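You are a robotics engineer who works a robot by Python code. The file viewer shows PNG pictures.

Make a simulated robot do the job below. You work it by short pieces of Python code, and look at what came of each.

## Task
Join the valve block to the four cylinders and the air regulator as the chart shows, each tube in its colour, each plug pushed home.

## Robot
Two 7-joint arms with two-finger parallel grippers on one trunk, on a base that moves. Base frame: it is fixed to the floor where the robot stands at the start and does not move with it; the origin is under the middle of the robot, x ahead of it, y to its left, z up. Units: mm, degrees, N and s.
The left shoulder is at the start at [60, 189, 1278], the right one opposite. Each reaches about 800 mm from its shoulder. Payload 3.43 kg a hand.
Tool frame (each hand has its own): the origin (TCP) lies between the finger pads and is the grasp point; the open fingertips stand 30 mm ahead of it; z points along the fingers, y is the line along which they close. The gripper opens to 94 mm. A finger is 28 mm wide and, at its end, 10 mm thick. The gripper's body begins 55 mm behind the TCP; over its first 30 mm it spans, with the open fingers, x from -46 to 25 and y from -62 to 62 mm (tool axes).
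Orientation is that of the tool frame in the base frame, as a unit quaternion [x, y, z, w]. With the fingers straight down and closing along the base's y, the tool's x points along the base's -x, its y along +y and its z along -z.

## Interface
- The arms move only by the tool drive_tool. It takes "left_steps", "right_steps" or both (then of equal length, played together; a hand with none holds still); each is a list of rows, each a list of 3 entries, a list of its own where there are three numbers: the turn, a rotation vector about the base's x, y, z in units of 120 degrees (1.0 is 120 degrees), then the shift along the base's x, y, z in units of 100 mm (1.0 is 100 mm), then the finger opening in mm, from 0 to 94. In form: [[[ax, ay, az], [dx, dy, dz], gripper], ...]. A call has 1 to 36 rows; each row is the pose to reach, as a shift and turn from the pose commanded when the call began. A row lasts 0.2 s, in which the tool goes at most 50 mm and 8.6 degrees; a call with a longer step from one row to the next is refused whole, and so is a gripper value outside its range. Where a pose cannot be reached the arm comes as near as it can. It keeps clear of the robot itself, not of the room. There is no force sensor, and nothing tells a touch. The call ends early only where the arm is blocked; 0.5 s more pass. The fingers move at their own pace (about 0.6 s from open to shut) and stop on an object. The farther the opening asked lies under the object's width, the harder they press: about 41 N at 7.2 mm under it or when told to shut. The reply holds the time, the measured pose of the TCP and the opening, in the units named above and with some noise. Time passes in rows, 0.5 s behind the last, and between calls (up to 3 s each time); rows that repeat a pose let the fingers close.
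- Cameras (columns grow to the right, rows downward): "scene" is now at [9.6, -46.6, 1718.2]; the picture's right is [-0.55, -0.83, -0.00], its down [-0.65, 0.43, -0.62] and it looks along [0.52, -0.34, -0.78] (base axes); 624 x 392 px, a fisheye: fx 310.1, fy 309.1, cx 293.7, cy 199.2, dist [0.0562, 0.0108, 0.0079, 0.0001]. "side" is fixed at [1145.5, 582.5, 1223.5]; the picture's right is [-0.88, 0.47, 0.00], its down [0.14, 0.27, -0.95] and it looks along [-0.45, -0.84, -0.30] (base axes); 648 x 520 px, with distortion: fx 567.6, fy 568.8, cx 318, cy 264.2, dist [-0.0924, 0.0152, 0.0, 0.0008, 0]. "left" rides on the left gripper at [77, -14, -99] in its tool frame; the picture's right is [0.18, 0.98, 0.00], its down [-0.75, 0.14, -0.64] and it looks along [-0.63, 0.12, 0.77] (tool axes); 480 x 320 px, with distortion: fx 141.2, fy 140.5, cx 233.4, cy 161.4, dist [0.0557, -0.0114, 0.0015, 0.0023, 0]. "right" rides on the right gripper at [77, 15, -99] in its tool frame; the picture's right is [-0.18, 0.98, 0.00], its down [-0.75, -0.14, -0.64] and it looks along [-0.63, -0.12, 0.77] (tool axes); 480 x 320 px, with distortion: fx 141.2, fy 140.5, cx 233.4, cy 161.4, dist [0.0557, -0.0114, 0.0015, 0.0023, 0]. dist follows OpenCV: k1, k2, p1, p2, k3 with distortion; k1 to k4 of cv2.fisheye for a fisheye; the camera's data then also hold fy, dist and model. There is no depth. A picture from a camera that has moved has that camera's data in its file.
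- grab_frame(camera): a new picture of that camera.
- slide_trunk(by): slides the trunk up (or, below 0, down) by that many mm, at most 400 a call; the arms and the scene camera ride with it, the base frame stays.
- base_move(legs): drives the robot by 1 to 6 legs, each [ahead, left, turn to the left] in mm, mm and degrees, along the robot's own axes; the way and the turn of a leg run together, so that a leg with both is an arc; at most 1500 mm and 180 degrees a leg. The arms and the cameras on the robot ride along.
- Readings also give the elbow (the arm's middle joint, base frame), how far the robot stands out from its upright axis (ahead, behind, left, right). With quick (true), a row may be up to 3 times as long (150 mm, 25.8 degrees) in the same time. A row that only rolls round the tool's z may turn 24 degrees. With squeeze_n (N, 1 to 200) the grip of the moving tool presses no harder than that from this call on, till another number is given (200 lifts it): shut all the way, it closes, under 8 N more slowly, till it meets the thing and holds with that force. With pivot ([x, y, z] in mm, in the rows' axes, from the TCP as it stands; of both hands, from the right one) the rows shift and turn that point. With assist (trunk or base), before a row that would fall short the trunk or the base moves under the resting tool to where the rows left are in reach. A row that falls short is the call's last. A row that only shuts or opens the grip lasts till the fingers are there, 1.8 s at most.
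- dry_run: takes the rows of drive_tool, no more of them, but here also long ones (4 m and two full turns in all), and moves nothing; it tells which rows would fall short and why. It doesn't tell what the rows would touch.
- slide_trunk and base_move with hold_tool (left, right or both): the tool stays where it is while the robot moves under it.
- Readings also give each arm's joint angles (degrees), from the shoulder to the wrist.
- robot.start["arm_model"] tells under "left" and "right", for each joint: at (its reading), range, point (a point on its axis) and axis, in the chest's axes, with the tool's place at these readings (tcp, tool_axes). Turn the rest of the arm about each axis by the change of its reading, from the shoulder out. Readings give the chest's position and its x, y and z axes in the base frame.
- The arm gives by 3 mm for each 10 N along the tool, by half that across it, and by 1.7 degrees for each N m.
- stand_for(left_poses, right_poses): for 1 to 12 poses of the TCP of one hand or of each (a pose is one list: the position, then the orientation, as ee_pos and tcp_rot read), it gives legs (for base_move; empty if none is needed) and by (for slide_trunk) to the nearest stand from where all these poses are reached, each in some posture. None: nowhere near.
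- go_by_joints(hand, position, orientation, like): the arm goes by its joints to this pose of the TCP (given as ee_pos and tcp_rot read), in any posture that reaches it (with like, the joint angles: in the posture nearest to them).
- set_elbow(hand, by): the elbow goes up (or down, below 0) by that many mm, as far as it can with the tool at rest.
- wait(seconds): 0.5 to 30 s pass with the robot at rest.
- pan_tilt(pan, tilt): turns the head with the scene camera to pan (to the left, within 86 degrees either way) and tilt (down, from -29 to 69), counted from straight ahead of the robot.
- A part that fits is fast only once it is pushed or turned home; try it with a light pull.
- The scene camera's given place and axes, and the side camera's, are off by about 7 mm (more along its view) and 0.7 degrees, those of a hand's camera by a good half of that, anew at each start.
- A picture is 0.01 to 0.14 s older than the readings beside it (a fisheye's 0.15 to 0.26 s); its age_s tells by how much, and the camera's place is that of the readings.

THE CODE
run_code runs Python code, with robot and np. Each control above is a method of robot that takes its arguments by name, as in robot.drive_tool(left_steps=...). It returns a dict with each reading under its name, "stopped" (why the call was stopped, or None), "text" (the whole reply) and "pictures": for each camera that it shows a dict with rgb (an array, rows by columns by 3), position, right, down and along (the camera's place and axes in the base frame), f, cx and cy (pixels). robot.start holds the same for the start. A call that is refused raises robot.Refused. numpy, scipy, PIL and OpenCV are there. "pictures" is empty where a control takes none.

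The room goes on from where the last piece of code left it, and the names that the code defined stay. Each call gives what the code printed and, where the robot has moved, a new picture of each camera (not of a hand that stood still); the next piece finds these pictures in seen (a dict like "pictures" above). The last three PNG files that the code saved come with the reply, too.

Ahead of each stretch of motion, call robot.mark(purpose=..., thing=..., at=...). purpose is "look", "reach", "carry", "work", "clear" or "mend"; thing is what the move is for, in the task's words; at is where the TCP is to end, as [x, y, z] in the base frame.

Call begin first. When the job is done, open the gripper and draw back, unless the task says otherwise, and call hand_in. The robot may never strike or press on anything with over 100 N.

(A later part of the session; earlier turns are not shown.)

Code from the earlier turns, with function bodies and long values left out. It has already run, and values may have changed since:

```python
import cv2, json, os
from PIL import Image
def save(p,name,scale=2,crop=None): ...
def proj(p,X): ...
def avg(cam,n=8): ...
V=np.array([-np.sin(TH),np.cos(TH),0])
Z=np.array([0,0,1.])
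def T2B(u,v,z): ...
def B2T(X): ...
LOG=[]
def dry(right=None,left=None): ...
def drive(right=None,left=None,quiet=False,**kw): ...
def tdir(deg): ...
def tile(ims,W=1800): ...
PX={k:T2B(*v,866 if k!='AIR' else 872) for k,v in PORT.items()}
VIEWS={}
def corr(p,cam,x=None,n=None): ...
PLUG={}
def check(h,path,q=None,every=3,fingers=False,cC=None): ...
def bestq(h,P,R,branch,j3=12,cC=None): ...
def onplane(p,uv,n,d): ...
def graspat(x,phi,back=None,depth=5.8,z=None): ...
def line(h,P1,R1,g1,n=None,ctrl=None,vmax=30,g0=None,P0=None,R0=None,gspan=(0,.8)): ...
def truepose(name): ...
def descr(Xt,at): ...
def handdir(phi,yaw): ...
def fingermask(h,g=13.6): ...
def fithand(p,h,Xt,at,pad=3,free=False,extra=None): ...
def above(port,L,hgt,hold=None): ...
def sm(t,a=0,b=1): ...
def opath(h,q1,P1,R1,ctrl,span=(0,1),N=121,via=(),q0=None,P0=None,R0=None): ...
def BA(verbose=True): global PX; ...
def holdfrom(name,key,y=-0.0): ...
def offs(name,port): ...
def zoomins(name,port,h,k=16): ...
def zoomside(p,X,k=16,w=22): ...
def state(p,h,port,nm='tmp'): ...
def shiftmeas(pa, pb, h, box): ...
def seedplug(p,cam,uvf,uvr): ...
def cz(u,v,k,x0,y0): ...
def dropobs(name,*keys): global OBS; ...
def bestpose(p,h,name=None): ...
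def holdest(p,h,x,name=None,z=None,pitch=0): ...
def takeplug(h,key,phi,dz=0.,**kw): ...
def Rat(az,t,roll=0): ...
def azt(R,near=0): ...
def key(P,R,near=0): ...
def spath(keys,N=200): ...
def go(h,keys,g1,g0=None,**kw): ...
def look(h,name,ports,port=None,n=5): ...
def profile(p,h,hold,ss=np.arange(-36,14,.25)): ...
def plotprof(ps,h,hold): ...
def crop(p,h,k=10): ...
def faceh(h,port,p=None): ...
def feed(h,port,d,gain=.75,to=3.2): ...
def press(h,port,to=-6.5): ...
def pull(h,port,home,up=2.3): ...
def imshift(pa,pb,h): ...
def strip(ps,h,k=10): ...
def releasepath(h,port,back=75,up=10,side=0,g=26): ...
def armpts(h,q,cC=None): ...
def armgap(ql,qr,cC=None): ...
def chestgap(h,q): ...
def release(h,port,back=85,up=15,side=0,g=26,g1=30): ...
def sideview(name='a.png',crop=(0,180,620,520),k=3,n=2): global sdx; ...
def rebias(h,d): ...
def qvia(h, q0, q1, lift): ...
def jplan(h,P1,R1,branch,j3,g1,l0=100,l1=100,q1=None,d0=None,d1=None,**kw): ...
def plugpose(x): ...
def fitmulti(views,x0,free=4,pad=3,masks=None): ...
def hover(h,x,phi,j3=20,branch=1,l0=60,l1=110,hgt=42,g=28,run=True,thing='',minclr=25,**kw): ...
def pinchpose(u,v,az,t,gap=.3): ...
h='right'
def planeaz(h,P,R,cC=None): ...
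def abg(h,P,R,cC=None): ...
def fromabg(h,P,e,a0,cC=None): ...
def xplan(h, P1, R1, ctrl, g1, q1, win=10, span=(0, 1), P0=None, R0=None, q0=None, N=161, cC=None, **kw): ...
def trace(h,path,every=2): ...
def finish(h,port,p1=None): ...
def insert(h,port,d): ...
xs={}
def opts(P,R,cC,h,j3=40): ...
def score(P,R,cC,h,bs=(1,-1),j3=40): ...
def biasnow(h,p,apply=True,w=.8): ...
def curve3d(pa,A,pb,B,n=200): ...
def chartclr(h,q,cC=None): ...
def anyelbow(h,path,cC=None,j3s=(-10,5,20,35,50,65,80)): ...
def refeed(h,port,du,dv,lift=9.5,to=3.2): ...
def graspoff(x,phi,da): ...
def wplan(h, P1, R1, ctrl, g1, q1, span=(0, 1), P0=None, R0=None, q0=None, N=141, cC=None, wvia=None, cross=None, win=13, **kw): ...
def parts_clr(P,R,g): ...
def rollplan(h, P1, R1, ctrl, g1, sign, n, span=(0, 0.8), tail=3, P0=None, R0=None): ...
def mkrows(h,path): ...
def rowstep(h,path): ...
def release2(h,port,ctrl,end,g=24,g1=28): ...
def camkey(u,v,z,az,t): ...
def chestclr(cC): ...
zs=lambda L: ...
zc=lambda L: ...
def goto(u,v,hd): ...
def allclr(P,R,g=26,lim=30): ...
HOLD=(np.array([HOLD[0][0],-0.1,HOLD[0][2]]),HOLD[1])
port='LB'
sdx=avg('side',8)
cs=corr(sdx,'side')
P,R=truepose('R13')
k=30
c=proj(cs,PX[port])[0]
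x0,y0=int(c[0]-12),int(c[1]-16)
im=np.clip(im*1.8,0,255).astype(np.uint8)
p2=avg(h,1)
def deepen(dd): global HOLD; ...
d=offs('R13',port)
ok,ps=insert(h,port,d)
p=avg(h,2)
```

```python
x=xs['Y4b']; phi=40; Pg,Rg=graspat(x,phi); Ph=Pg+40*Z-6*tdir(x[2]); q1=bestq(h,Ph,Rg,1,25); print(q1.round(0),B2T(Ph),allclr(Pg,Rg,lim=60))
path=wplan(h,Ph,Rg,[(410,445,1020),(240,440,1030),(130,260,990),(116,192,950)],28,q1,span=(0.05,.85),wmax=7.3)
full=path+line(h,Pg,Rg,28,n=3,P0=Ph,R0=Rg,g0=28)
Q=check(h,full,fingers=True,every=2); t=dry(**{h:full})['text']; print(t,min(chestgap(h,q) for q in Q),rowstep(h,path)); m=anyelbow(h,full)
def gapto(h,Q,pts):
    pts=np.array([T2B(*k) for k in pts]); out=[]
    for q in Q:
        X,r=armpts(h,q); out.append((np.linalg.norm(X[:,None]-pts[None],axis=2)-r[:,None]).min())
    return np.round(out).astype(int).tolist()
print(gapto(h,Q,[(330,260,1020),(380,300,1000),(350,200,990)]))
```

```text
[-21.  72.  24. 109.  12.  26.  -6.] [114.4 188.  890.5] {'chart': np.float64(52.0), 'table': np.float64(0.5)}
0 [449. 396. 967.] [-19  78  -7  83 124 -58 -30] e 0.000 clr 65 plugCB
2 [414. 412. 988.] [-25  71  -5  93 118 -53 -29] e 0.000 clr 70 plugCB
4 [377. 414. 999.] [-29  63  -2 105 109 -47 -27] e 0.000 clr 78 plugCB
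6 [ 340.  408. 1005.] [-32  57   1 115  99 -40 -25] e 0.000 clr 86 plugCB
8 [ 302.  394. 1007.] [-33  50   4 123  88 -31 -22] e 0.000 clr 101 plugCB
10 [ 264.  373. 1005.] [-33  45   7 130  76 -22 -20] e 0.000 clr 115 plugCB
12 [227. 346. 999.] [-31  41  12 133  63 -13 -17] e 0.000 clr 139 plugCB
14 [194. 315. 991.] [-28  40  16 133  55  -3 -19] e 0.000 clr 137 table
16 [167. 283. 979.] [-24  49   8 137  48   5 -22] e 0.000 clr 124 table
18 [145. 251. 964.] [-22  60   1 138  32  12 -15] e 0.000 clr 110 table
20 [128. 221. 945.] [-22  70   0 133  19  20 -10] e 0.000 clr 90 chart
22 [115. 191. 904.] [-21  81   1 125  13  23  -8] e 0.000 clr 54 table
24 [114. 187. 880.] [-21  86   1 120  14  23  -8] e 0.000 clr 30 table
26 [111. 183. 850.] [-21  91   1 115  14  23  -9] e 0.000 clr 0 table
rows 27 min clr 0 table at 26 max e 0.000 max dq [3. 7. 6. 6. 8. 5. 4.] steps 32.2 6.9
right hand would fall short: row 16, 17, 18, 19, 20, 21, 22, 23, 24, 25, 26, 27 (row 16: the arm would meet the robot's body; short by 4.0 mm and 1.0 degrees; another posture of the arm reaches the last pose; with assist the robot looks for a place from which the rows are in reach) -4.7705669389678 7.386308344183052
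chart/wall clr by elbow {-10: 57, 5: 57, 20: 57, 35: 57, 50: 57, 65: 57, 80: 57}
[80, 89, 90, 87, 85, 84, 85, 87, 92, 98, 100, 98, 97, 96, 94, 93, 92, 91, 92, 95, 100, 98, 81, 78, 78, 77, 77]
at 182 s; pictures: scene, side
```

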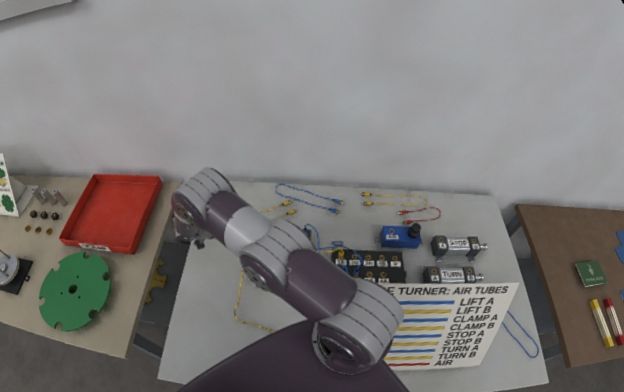

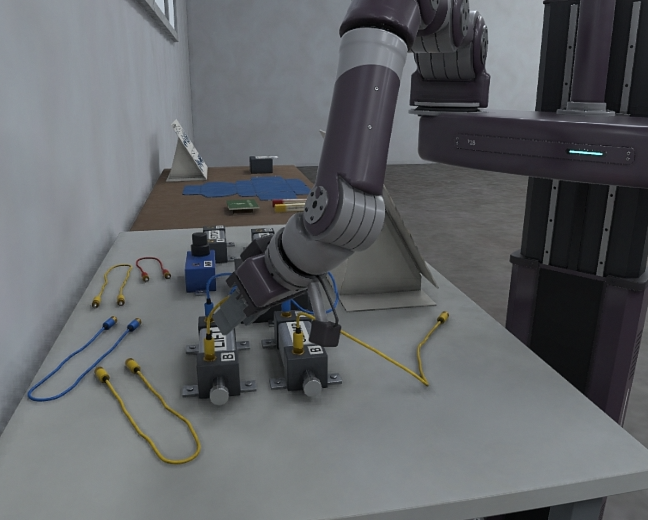

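```python
path=wplan(h,Ph,Rg,[(415,450,1020),(270,450,1000),(180,300,930),(120,196,915)],28,q1,span=(0.03,.72),wmax=7.3)
full=path+line(h,Pg,Rg,28,n=3,P0=Ph,R0=Rg,g0=28)
Q=check(h,full,fingers=True,every=2); t=dry(**{h:full})['text']; cg=min(chestgap(h,q) for q in Q); print(t,cg,rowstep(h,path)); m=anyelbow(h,full)
gp=gapto(h,Q,[(330,260,1020),(380,300,1000),(350,200,990),(381,350,932),(313,388,885)]); print(gp)
if t.startswith('every') and cg>15 and min(gp)>15:
    robot.mark(purpose='reach',thing="other plug of CLAMP B's yellow tube (for 2B)",at=Pg.tolist()); drive(**{h:path})
    p=avg(h,5); save(p,'b.png',3); sideview('a.png',(170,180,520,410),4,3)
    x,pics=fitmulti([('a','right',p)],x,3); Image.fromarray(tile(pics)).save('c.png'); biasnow(h,p,False)
```

```text
0 [450. 396. 967.] [-19  78  -7  83 124 -58 -30] e 0.000 clr 65 plugLB
2 [425. 413. 982.] [-23  72  -5  92 116 -52 -28] e 0.000 clr 71 plugCB
4 [397. 420. 989.] [-26  65  -2 102 106 -45 -26] e 0.000 clr 74 plugCB
6 [367. 419. 991.] [-28  59   0 111  94 -36 -23] e 0.000 clr 74 plugCB
8 [336. 411. 988.] [-27  54   3 118  81 -27 -21] e 0.000 clr 77 plugCB
10 [303. 397. 982.] [-25  49   7 122  68 -17 -17] e 0.000 clr 78 plugCB
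12 [271. 377. 973.] [-22  46  12 122  54  -7 -15] e 0.000 clr 91 plugCB
14 [240. 352. 963.] [-19  47  14 122  47   3 -18] e 0.000 clr 105 Ccyl
16 [211. 323. 951.] [-17  55   6 125  35  11 -15] e 0.000 clr 98 table
18 [185. 292. 939.] [-18  61   5 124  22  18 -11] e 0.000 clr 85 table
20 [158. 255. 925.] [-20  68   5 122  13  23  -8] e 0.000 clr 72 table
22 [120. 197. 900.] [-21  77   9 119  13  24  -8] e 0.000 clr 49 table
24 [114. 187. 880.] [-21  82   9 116  13  24  -8] e 0.000 clr 30 table
26 [111. 183. 850.] [-21  87   9 111  14  23  -8] e 0.000 clr 0 table
rows 27 min clr 0 table at 26 max e 0.000 max dq [2. 5. 5. 5. 7. 5. 2.] steps 41.4 6.9
every row is in reach 37.249707054186715 7.334354722492153
chart/wall clr by elbow {-10: 57, 5: 57, 20: 57, 35: 57, 50: 57, 65: 57, 80: 57}
[63, 63, 62, 60, 59, 57, 56, 57, 58, 62, 58, 56, 59, 61, 56, 52, 50, 52, 56, 62, 74, 84, 78, 78, 78, 77, 77]
right T [115.7 187.5 892.7] err(uvz) [1.28, -0.51, 2.21] ang 0.13 w 27.8 q [-20.9, 81.1, 5.8, 119.6, 13.2, 23.7, -7.6] chest z 1283.0
fit [89.9, 156.1, -128.8, 0.0, 0.0] rms 0.84
bias cam [0.77, -0.36, 1.14] meas [1.28, -0.51, 2.21] ang 0.14 0.13
at 187 s; pictures: scene, right, side, b.png, a.png, c.png
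```

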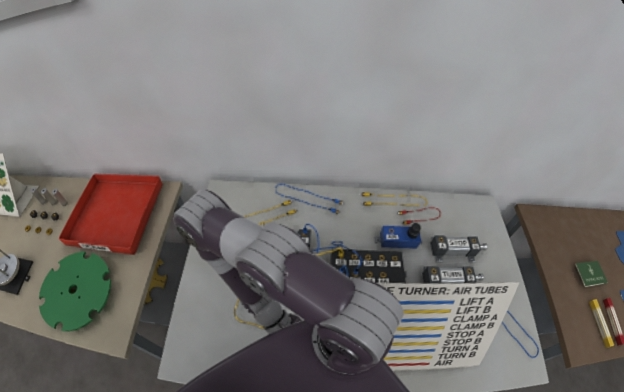

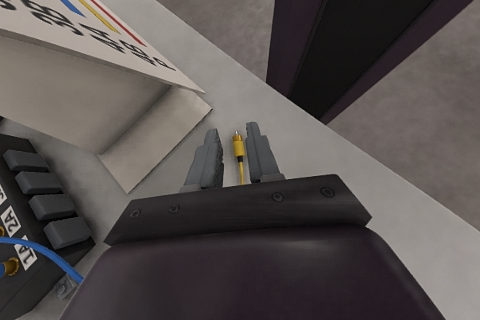

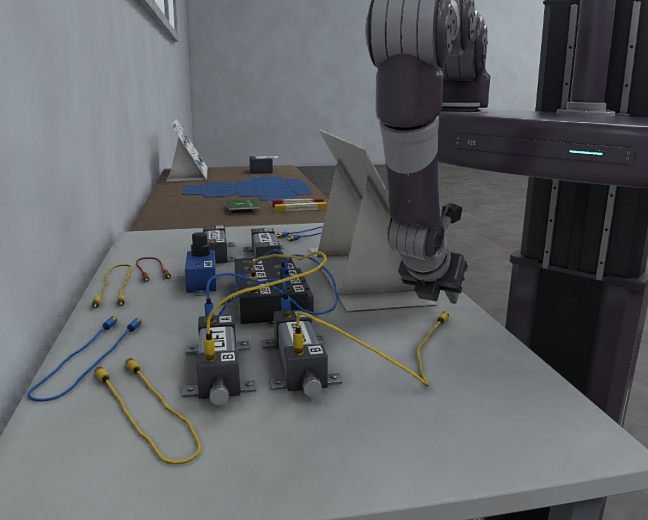

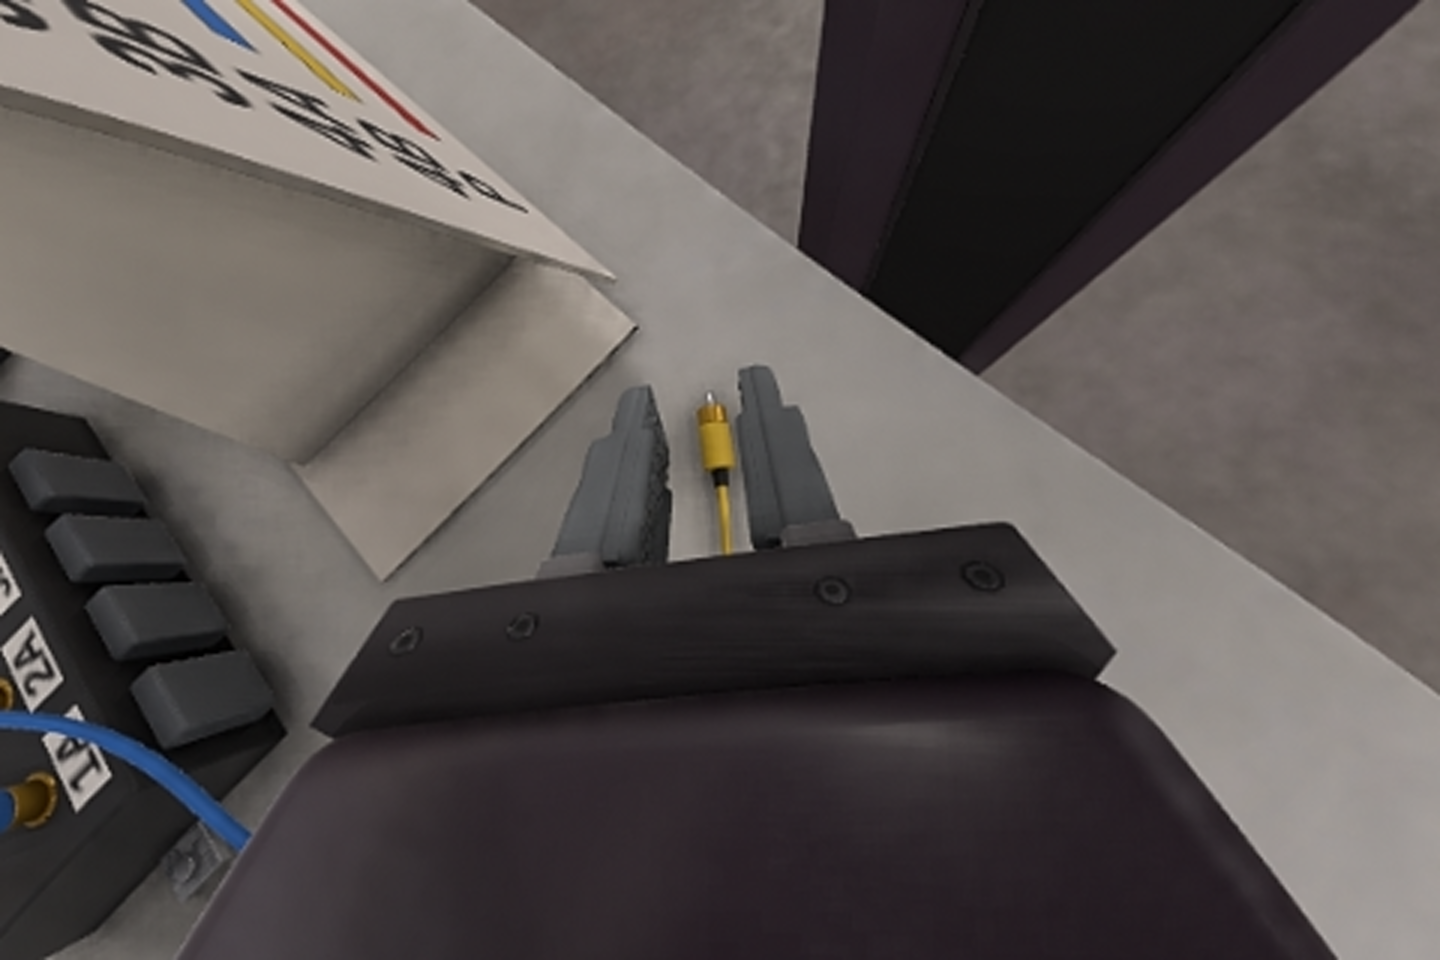

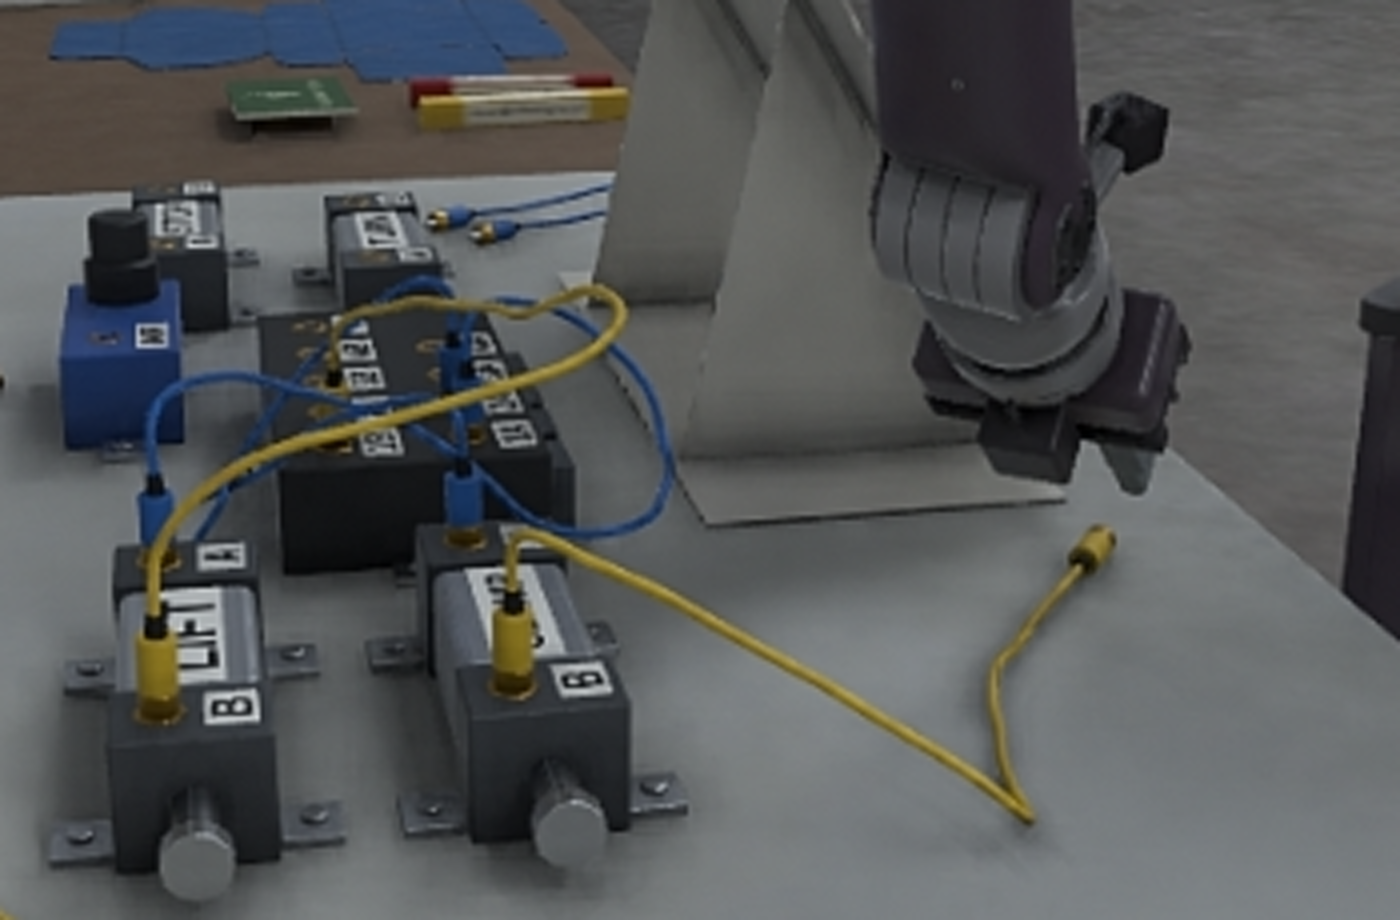

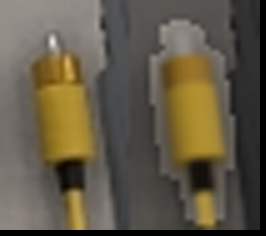

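```python
rebias(h,(.8,-.3,1.6))
PLUG['tmp']=x; p=takeplug(h,'tmp',phi); del PLUG['tmp']
HOLD,pic=holdest(p,h,x); print(HOLD); biasnow(h,p,False)
save(p,'c.png',6,(180,80,290,190))
sc=avg('scene',8); sdx=avg('side',6)
save(sc,'b.png',12,(295,215,395,295)); save(sdx,'a.png',10,(190,235,350,340))
```

```text
right T [111.7 183.2 850.1] err(uvz) [0.27, 0.29, -0.39] ang 0.22 w 12.5 q [-20.9, 88.6, 6.4, 112.0, 13.5, 23.3, -7.9] chest z 1283.0
from table: face [4.15, -0.17, 42.74] phi 40.0 yaw 0.0 depth 5.5 foot s -21.2 front corner s -3.6
in hand face [3.9, 0.14, 42.45] phi 40.0 yaw 0.0 depth 5.5 foot s -20.8 front corner s -3.2 x [-0.39, 0.14] e 5.6
(array([ 3.9, -0.5, 42.4]), array([0.6, 0. , 0.8]))
bias cam [0.56, 1.32, 0.67] meas [0.27, 0.29, -0.39] ang 0.09 0.22
at 188 s; pictures: scene, right, side, c.png, b.png, a.png
```

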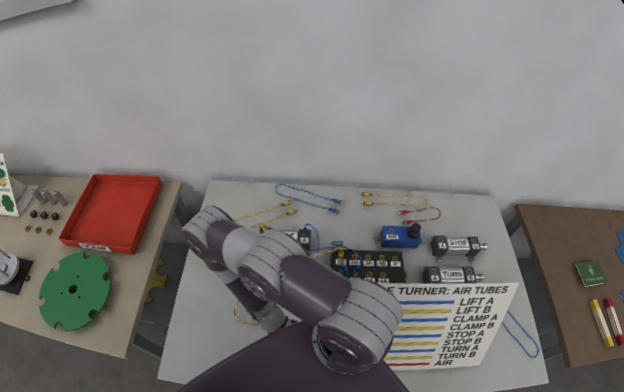

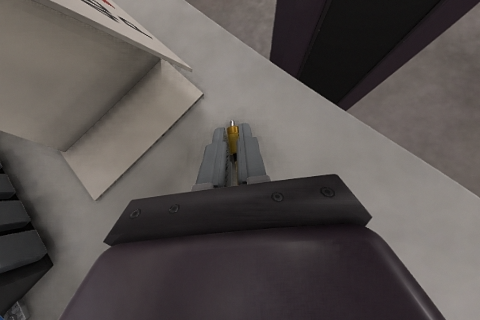

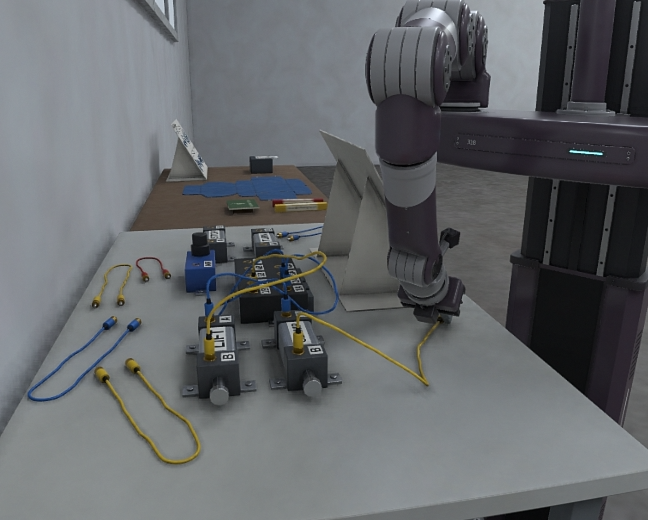

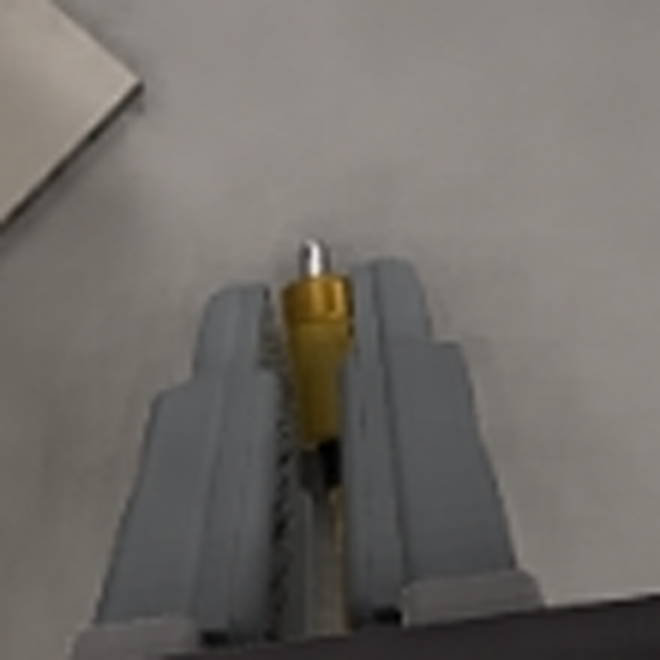

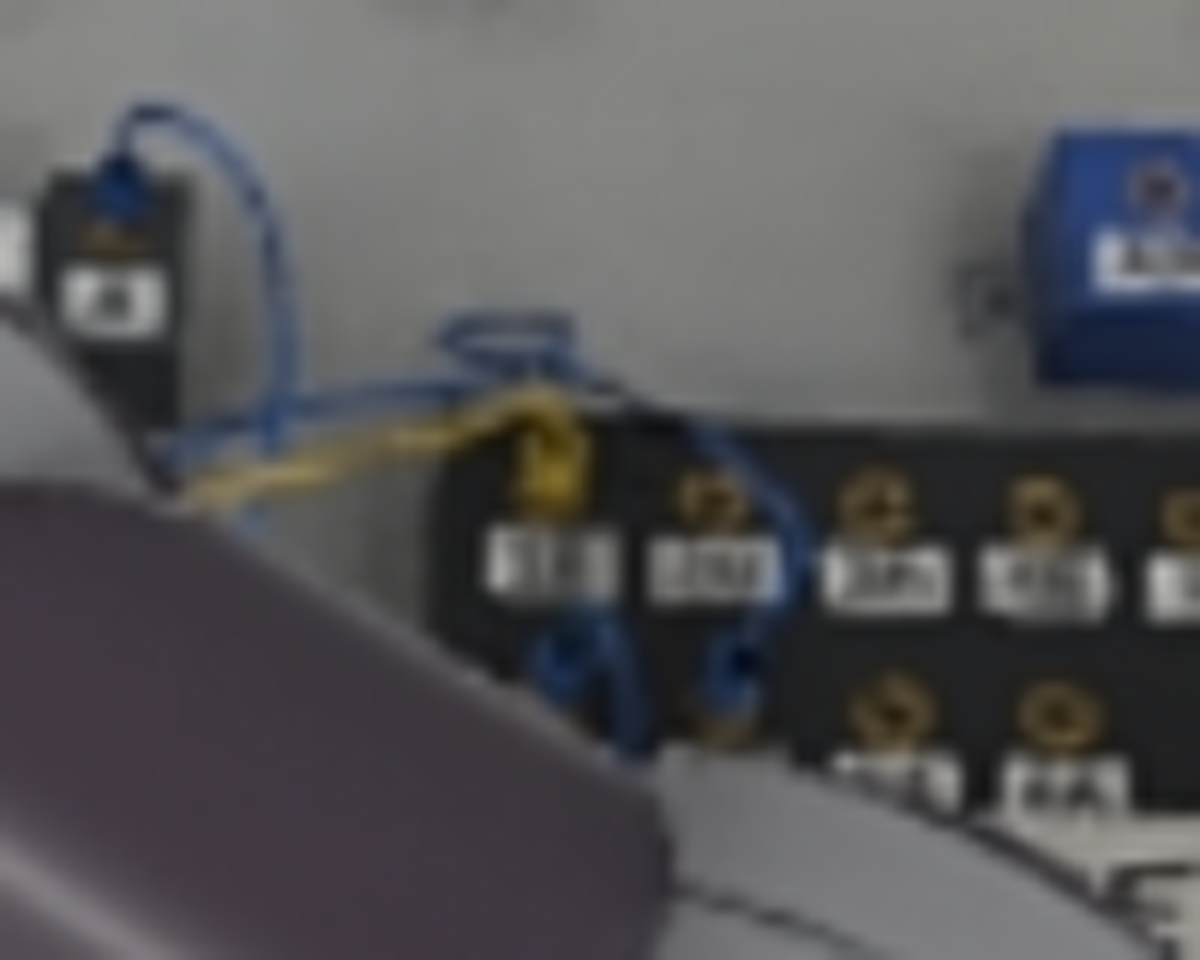

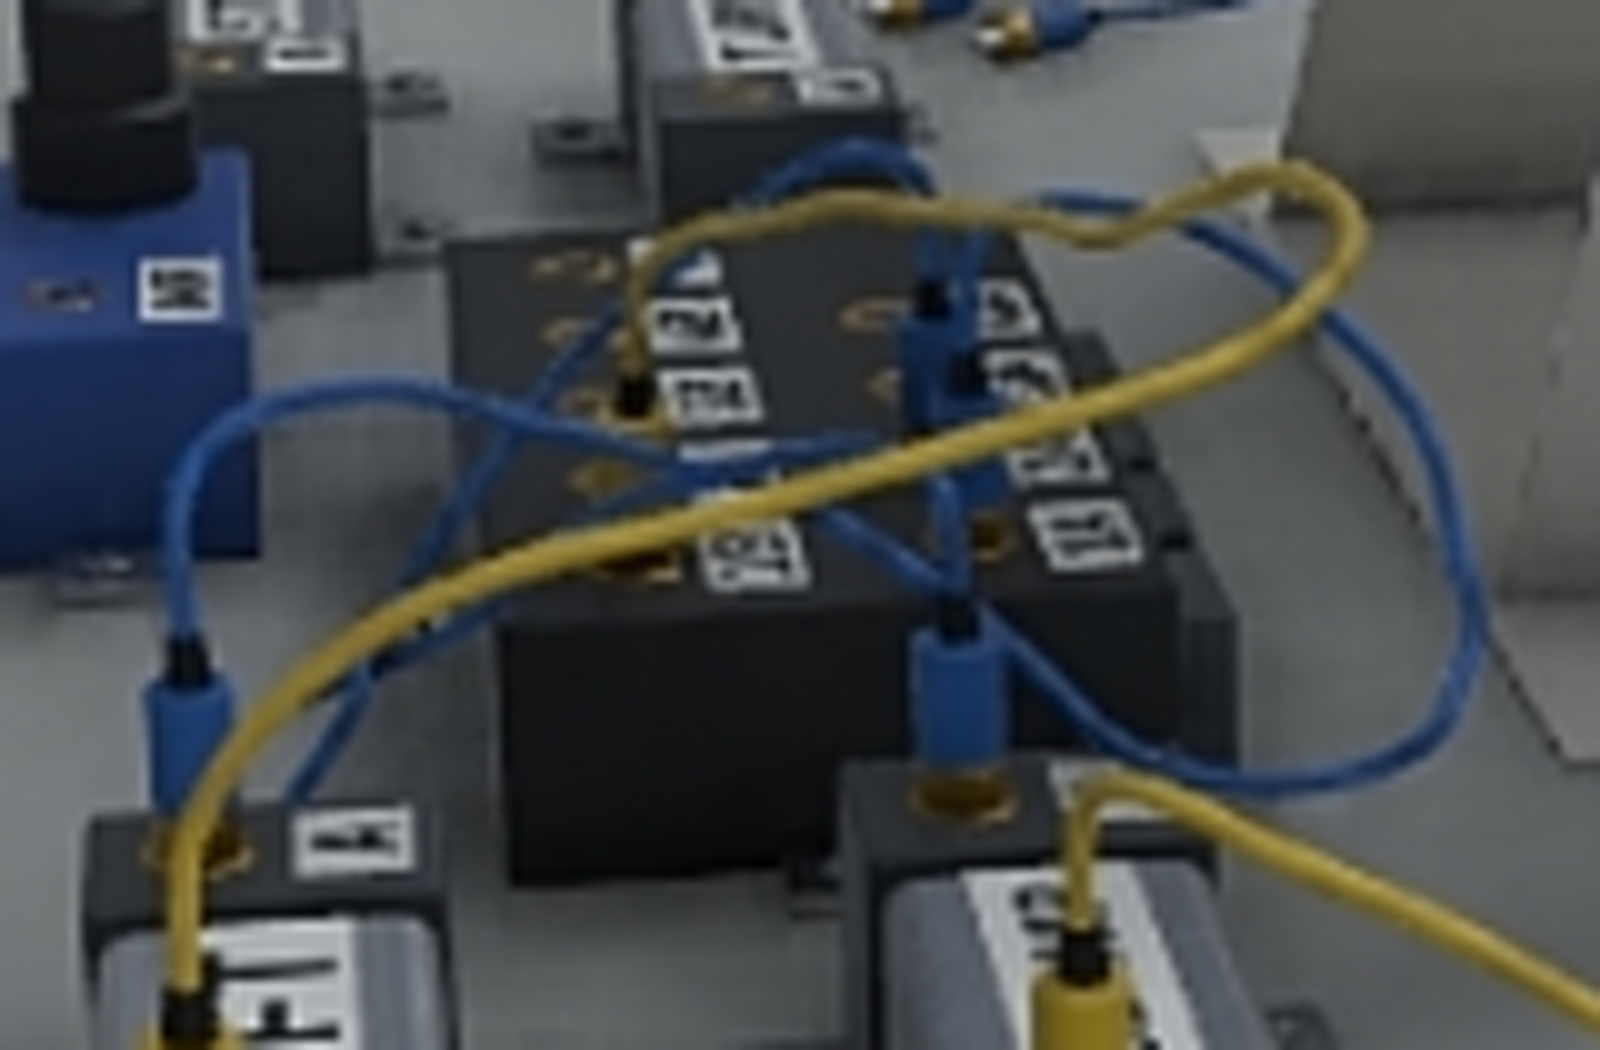

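```python
cs,cc=corr(sdx,'side'),corr(sc,'scene')
zs=lambda L:[cz(a,b,10,190,235) for a,b in L]; zc=lambda L:[cz(a,b,12,295,215) for a,b in L]
print(curve3d(cs,zs([(930,200),(860,150),(750,200),(660,270),(560,370),(490,460),(430,560),(360,700)]),cc,zc([(745,660),(775,610),(800,560),(780,510),(720,440),(660,405),(580,380),(500,365),(450,345)])).round(0))
VIEWS['Rtmp']=None; del VIEWS['Rtmp']
pb=[v for v in [LOG[-1]]]; 
print(curve3d(cs,zs([(640,300),(700,230),(850,200),(980,215),(1100,235)]),cc,zc([(560,440),(540,400),(480,420),(400,445),(300,470),(190,495)])).round(0))
for v_ in (240,270,300): print(v_,B2T(onplane(cs,zs([(1355,230),(1280,175)]),V,T2B(0,v_,0)@V)).round(0).tolist())
```

```text
[[364.  39. 919.  -0.]
 [376.  33. 928.  -0.]
 [397.  37. 921.  -0.]
 [415.  44. 910.  -0.]
 [434.  57. 897.  -0.]
 [450. 115. 901.  -1.]
 [461. 113. 883.  -1.]
 [474. 107. 855.  -0.]]
[[422.  94. 921.  -0.]
 [412. 103. 936.   0.]
 [390. 138. 950.   0.]
 [373. 176. 958.   0.]
 [355. 187. 957.  15.]]
240 [[325.0, 240.0, 972.0], [336.0, 240.0, 981.0]]
270 [[331.0, 270.0, 981.0], [342.0, 270.0, 990.0]]
300 [[337.0, 300.0, 991.0], [348.0, 300.0, 999.0]]
at 188 s; pictures: none, as the robot has not moved
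```

```python
HOLD=(np.array([HOLD[0][0],-0.1,HOLD[0][2]]),HOLD[1])
port='2B'; P2,R2=above(port,-90,19); q1=bestq(h,P2,R2,-1,25); print(q1.round(0),B2T(P2)); k2=B2T(P2)
Pa=P2-32*V+22*Z
pathA=wplan(h,Pa,R2,[(135,205,930),(260,230,1060),(400,190,1140),(428,20,1070),(k2[0],k2[1]-34,1000)],0,bestq(h,Pa,R2,-1,25),span=(.08,.88),cross=0,wmax=7.4)
pathB=line(h,P2,R2,0,n=4,ctrl=[P2-32*V-2*Z,P2-16*V-1*Z],P0=Pa,R0=R2)
path=pathA+pathB
Q=check(h,path,fingers=True,every=2); t=dry(**{h:path})['text']; cg=min(chestgap(h,q) for q in Q); print(t,cg,rowstep(h,path)); m=anyelbow(h,path); trace(h,path,2)
print(gapto(h,Q,[(335,260,985),(355,200,965),(390,138,950),(412,103,936)]))
```

```text
[  72.   62.   24.   79. -136.  -50.   16.] [423.7  19.  923.9]
0 [116. 186. 864.] [-19  86   6 114  13  24  -8] e 0.000 clr 14 table
2 [147. 197. 915.] [-13  74   5 124   7  21  -7] e 0.000 clr 64 table
4 [184. 201. 958.] [ -5  60   5 135   0  11  -5] e 0.000 clr 70 chart
6 [209. 200. 982.] [  2  49   9 141   4   1  -8] e 0.000 clr 58 chart
8 [ 235.  196. 1005.] [  8  15  48 125  10   1 -12] e 0.000 clr 48 chart
10 [ 269.  186. 1029.] [ 16 -10  66 119  14   2 -14] e 0.000 clr 47 chart
12 [ 308.  167. 1052.] [  28  -17   67  121  141    7 -144] e 0.000 clr 45 chart
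14 [ 352.  134. 1065.] [  46  -14   66  121  131   22 -147] e 0.000 clr 7 chart
16 [ 386.   92. 1062.] [  66    0   63  112  110   40 -148] e 0.000 clr 11 chart
18 [ 403.   61. 1050.] [  77   14   60  101   91   49 -150] e 0.000 clr 30 chart
20 [ 412.   41. 1038.] [  80   24   56   91   77   54 -153] e 0.000 clr 51 chart
22 [ 417.   25. 1026.] [  80   36   42   91   67   55 -158] e 0.000 clr 76 chart
24 [ 420.   13. 1013.] [  79   44   33   88   56   55 -160] e 0.000 clr 88 plug2A
26 [423.   2. 998.] [  76   48   29   83   45   55 -160] e 0.000 clr 78 plug2A
28 [424. -12. 961.] [  75   56   27   76   38   55 -160] e 0.000 clr 59 valve
30 [424. -12. 939.] [  75   60   27   73   38   54 -160] e 0.000 clr 37 valve
32 [424.  12. 924.] [  73   61   29   74   42   51 -162] e 0.000 clr 22 valve
33 [424.  19. 924.] [  72   60   29   75   43   51 -163] e 0.000 clr 22 valve
rows 34 min clr 0 chart at 15 max e 0.000 max dq [11. 20. 25. 11. 84.  9. 87.] steps 33.0 7.2
right hand would fall short: row 5, 6, 7, 8, 9, 10, 11, 12, 13, 14, 15, 16, 17, 18, 19, 20, 21, 22, 23, 24, 25, 26, 27, 28, 29 (row 5: the arm would meet the robot's body; short by 24.0 mm and 7.0 degrees; another posture of the arm reaches the last pose; with assist the robot looks for a place from which the rows are in reach) 17.70264605675733 8.312166242357518
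chart/wall clr by elbow {-10: 27, 5: 16, 20: -7, 35: -16, 50: -16, 65: -16, 80: 5}
0 [ 94. 160. 839.] [-131.   50.   -0.] | 2 [125. 174. 887.] [-132.   44.   -2.] | 4 [165. 183. 924.] [-133.   32.   -3.] | 6 [194. 189. 944.] [-141.   20.   -1.] | 8 [226. 191. 963.] [-149.    8.   -0.] | 10 [267. 186. 987.] [-159.   -3.   -0.] | 12 [ 314.  171. 1010.] [-166.  -14.   -3.] | 14 [ 366.  143. 1026.] [-170.  -26.   -9.] | 16 [ 406.  108. 1028.] [-164.  -38.  -17.] | 18 [ 424.   83. 1020.] [-150.  -47.  -17.] | 20 [ 430.   67. 1009.] [-136.  -51.  -12.] | 22 [431.  53. 996.] [-123.  -51.   -7.] | 24 [429.  40. 981.] [-110.  -48.   -2.] | 26 [426.  27. 964.] [-97. -43.   0.] | 28 [424.  12. 925.] [-90. -40.   0.] | 30 [424.  12. 904.] [-90. -40.   0.] | 32 [424.  36. 889.] [-90. -40.   0.] | 33 [424.  43. 889.] [-90. -40.   0.] | 
[76, 60, 73, 73, 73, 78, 84, 92, 89, 85, 75, 67, 65, 70, 82, 81, 84, 87, 85, 83, 82, 81, 80, 80, 80, 80, 80, 81, 82, 82, 82, 75, 61, 54]
at 188 s; pictures: scene, side
```

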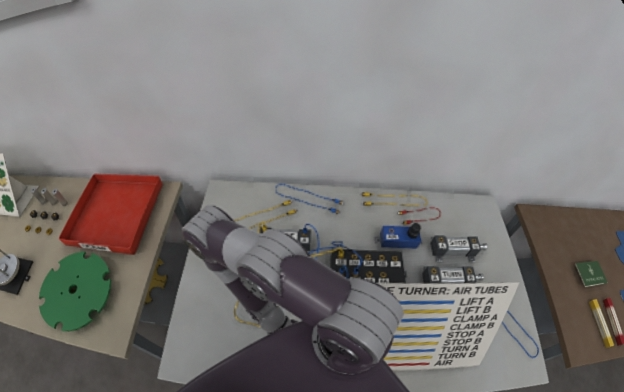

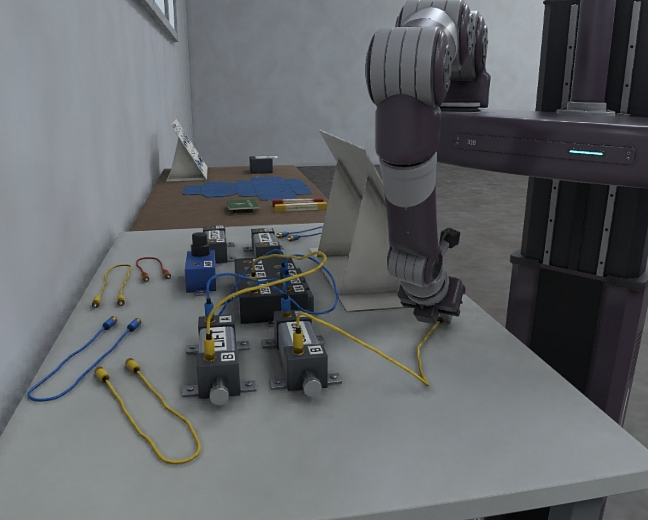

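```python
qa=bestq(h,Pa,R2,1,15); print(qa.round(0))
for ctrl,span in (([(150,200,900),(290,215,1020),(410,190,1110),(430,20,1060),(k2[0],k2[1]-34,1000)],(.12,.9)),([(150,200,900),(300,200,1000),(430,170,1090),(435,20,1050),(k2[0],k2[1]-34,1000)],(.22,.92))):
    pathA=wplan(h,Pa,R2,ctrl,0,qa,span=span,wmax=7.4)
    path=pathA+pathB
    Q=check(h,path,fingers=True,every=2); t=dry(**{h:path})['text']; cg=min(chestgap(h,q) for q in Q); print(t,cg,rowstep(h,path)); m=anyelbow(h,path); trace(h,path,2)
    print(gapto(h,Q,[(335,260,985),(355,200,965),(390,138,950),(412,103,936)]))
```

```text
[  75.   64.   16.   82.   39.   53. -162.]
0 [116. 185. 856.] [-18  87   6 113  13  24  -8] e 0.000 clr 6 table
2 [143. 191. 885.] [ -6  81   6 118  13  24  -8] e 0.000 clr 34 table
4 [190. 195. 927.] [  9  71   4 124  15  25 -15] e 0.000 clr 51 chart
6 [245. 191. 972.] [ 21  60   1 128  18  28 -32] e 0.000 clr 55 chart
8 [ 294.  177. 1007.] [ 31  53  -1 129  21  31 -50] e 0.000 clr 44 chart
10 [ 335.  154. 1030.] [ 40  49  -3 127  24  34 -69] e 0.000 clr 67 chart
12 [ 368.  125. 1043.] [ 48  48  -5 124  28  38 -89] e 0.000 clr 94 chart
14 [ 394.   89. 1045.] [  56   50   -6  119   31   42 -110] e 0.000 clr 106 plug1A
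16 [ 412.   51. 1034.] [  63   55   -6  113   35   46 -130] e 0.000 clr 97 plug1B
18 [ 422.   14. 1009.] [  71   62   -6  106   38   49 -150] e 0.000 clr 83 plug2A
20 [424. -12. 960.] [  75   72   -5   97   40   52 -163] e 0.000 clr 58 valve
22 [424. -12. 939.] [  75   75   -5   94   40   51 -164] e 0.000 clr 37 valve
24 [424.  12. 924.] [  73   76   -4   95   45   48 -166] e 0.000 clr 22 valve
25 [424.  19. 924.] [  72   76   -3   96   46   48 -167] e 0.000 clr 22 valve
rows 26 min clr 6 table at 0 max e 0.000 max dq [ 8.  6.  1.  5.  3.  2. 10.] steps 36.6 6.9
every row is in reach 59.484914302834824 7.29624281161805
chart/wall clr by elbow {-10: 29, 5: 29, 20: 28, 35: 28, 50: 28, 65: 28, 80: 28}
0 [ 93. 158. 831.] [-131.   50.   -0.] | 2 [116. 171. 859.] [-143.   47.   -0.] | 4 [160. 184. 898.] [-154.   42.   -6.] | 6 [217. 188. 940.] [-155.   33.  -15.] | 8 [270. 180. 971.] [-149.   21.  -23.] | 10 [315. 162. 993.] [-138.    7.  -27.] | 12 [ 353.  136. 1005.] [-125.   -6.  -27.] | 14 [ 383.  105. 1006.] [-113.  -18.  -23.] | 16 [405.  70. 996.] [-102.  -28.  -16.] | 18 [419.  36. 972.] [-94. -36.  -6.] | 20 [424.  12. 925.] [-90. -40.   0.] | 22 [424.  12. 904.] [-90. -40.   0.] | 24 [424.  36. 889.] [-90. -40.   0.] | 25 [424.  43. 889.] [-90. -40.   0.] | 
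[74, 53, 33, 28, 31, 36, 45, 52, 49, 45, 47, 57, 59, 61, 67, 71, 71, 73, 76, 80, 82, 82, 82, 75, 61, 54]
0 [116. 185. 856.] [-18  87   6 113  13  24  -8] e 0.000 clr 6 table
2 [143. 190. 881.] [ -6  82   6 117  13  24  -8] e 0.000 clr 31 table
4 [185. 191. 915.] [  8  73   4 122  13  23  -8] e 0.000 clr 48 chart
6 [245. 184. 958.] [ 21  62   1 127  15  24 -14] e 0.000 clr 47 chart
8 [305. 166. 996.] [ 32  54  -2 128  18  28 -33] e 0.000 clr 51 chart
10 [ 349.  141. 1019.] [ 41  51  -4 126  22  31 -54] e 0.000 clr 68 chart
12 [ 381.  112. 1031.] [ 48  50  -6 122  25  35 -75] e 0.000 clr 94 chart
14 [ 403.   82. 1033.] [ 55  52  -6 118  29  39 -97] e 0.000 clr 97 plug1B
16 [ 417.   51. 1027.] [  62   56   -7  113   32   43 -117] e 0.000 clr 92 plug1B
18 [ 424.   21. 1012.] [  68   61   -7  108   36   47 -138] e 0.000 clr 85 plug2A
20 [425.  -5. 984.] [  74   67   -6  101   39   51 -158] e 0.000 clr 71 plug2A
22 [424. -13. 946.] [  75   75   -6   95   40   52 -163] e 0.000 clr 44 valve
24 [424.  -4. 926.] [  74   77   -5   93   42   50 -165] e 0.000 clr 24 valve
26 [424.  19. 924.] [  72   76   -4   96   46   48 -167] e 0.000 clr 22 valve
rows 27 min clr 6 table at 0 max e 0.000 max dq [ 7.  6.  2.  4.  3.  2. 11.] steps 40.7 7.2
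every row is in reach 62.84197566428307 7.551641674621954
chart/wall clr by elbow {-10: 35, 5: 35, 20: 35, 35: 35, 50: 35, 65: 35, 80: 35}
0 [ 93. 158. 831.] [-131.   50.   -0.] | 2 [115. 170. 856.] [-144.   48.   -0.] | 4 [155. 179. 886.] [-157.   43.   -1.] | 6 [217. 181. 925.] [-166.   34.   -5.] | 8 [282. 169. 960.] [-163.   24.  -15.] | 10 [331. 148. 981.] [-152.   12.  -21.] | 12 [366. 123. 992.] [-139.    1.  -24.] | 14 [392.  95. 994.] [-125.  -11.  -23.] | 16 [409.  67. 989.] [-112.  -22.  -19.] | 18 [420.  41. 974.] [-101.  -31.  -12.] | 20 [424.  19. 948.] [-92. -38.  -2.] | 22 [424.  11. 911.] [-90. -40.  -0.] | 24 [424.  20. 891.] [-90. -40.   0.] | 26 [424.  43. 889.] [-90. -40.   0.] | 
[74, 52, 30, 22, 26, 36, 35, 43, 40, 37, 45, 44, 47, 53, 61, 63, 65, 69, 73, 77, 80, 82, 82, 82, 75, 61, 54]
at 188 s; pictures: scene, side
```

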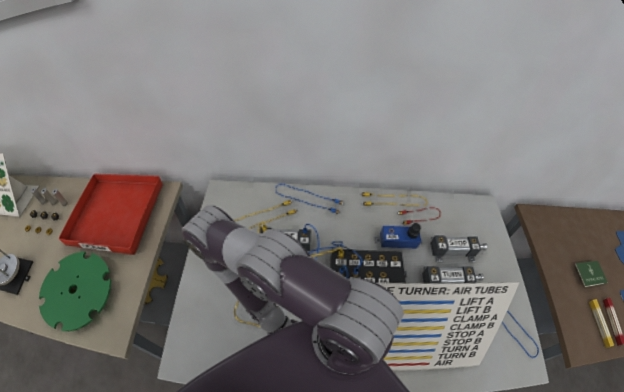

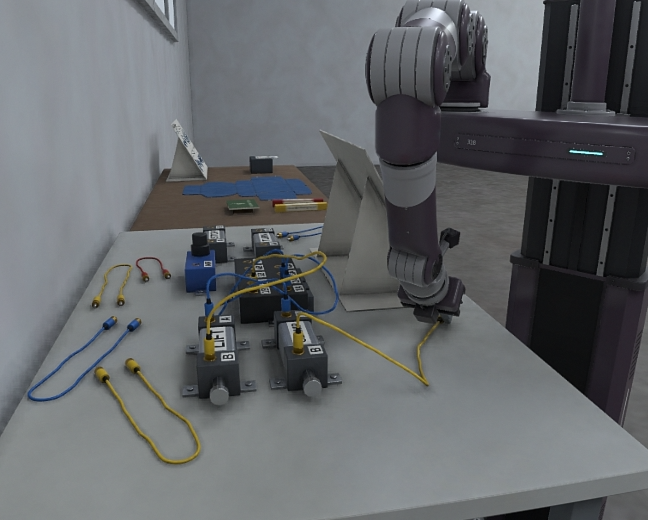

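```python
pathA=wplan(h,Pa,R2,[(150,205,905),(295,222,1020),(420,190,1110),(432,20,1060),(k2[0],k2[1]-34,1000)],0,qa,span=(.15,.9),wmax=7.4,vmax=40)
path=pathA+pathB; t=dry(**{h:path})['text']; m=anyelbow(h,path); print(t,rowstep(h,path),len(path))
if t.startswith('every') and m>25:
    robot.mark(purpose='carry',thing='yellow plug to 2B',at=P2.tolist()); drive(**{h:path})
    p,sdx,pics=look(h,'R14',['2B','3B']); BA(False); d=offs('R14',port); biasnow(h,p,False)
    save(p,'b.png',3); save(sdx,'a.png',6,(180,190,400,380)); Image.fromarray(tile([zoomins('R14',port,h,20)]+list(pics))).save('c.png')
```

```text
chart/wall clr by elbow {-10: 35, 5: 35, 20: 35, 35: 35, 50: 35, 65: 35, 80: 35}
every row is in reach 7.359358712739249 26
right T [423.7  17.4 922.6] err(uvz) [-0.01, -1.52, -1.3] ang 0.16 w 12.5 q [72.0, 71.8, 4.0, 92.6, 45.9, 47.4, -167.1] chest z 1283.2
R14 2B [426.   44.1] amp 55 rel 0.12; R14 3B [425.6  -0.4] amp 67 rel 0.11; 
R14 pin-port (u,v) [0.51, -1.36] face height 17.74 tilt [-0.06, -0.13] VN [1.31, -0.49, -0.13, 0.04, 0.07, 0.04]
bias cam [2.45, -1.25, -0.84] meas [-0.01, -1.52, -1.3] ang 0.11 0.16
at 194 s; pictures: scene, right, side, b.png, a.png, c.png
```

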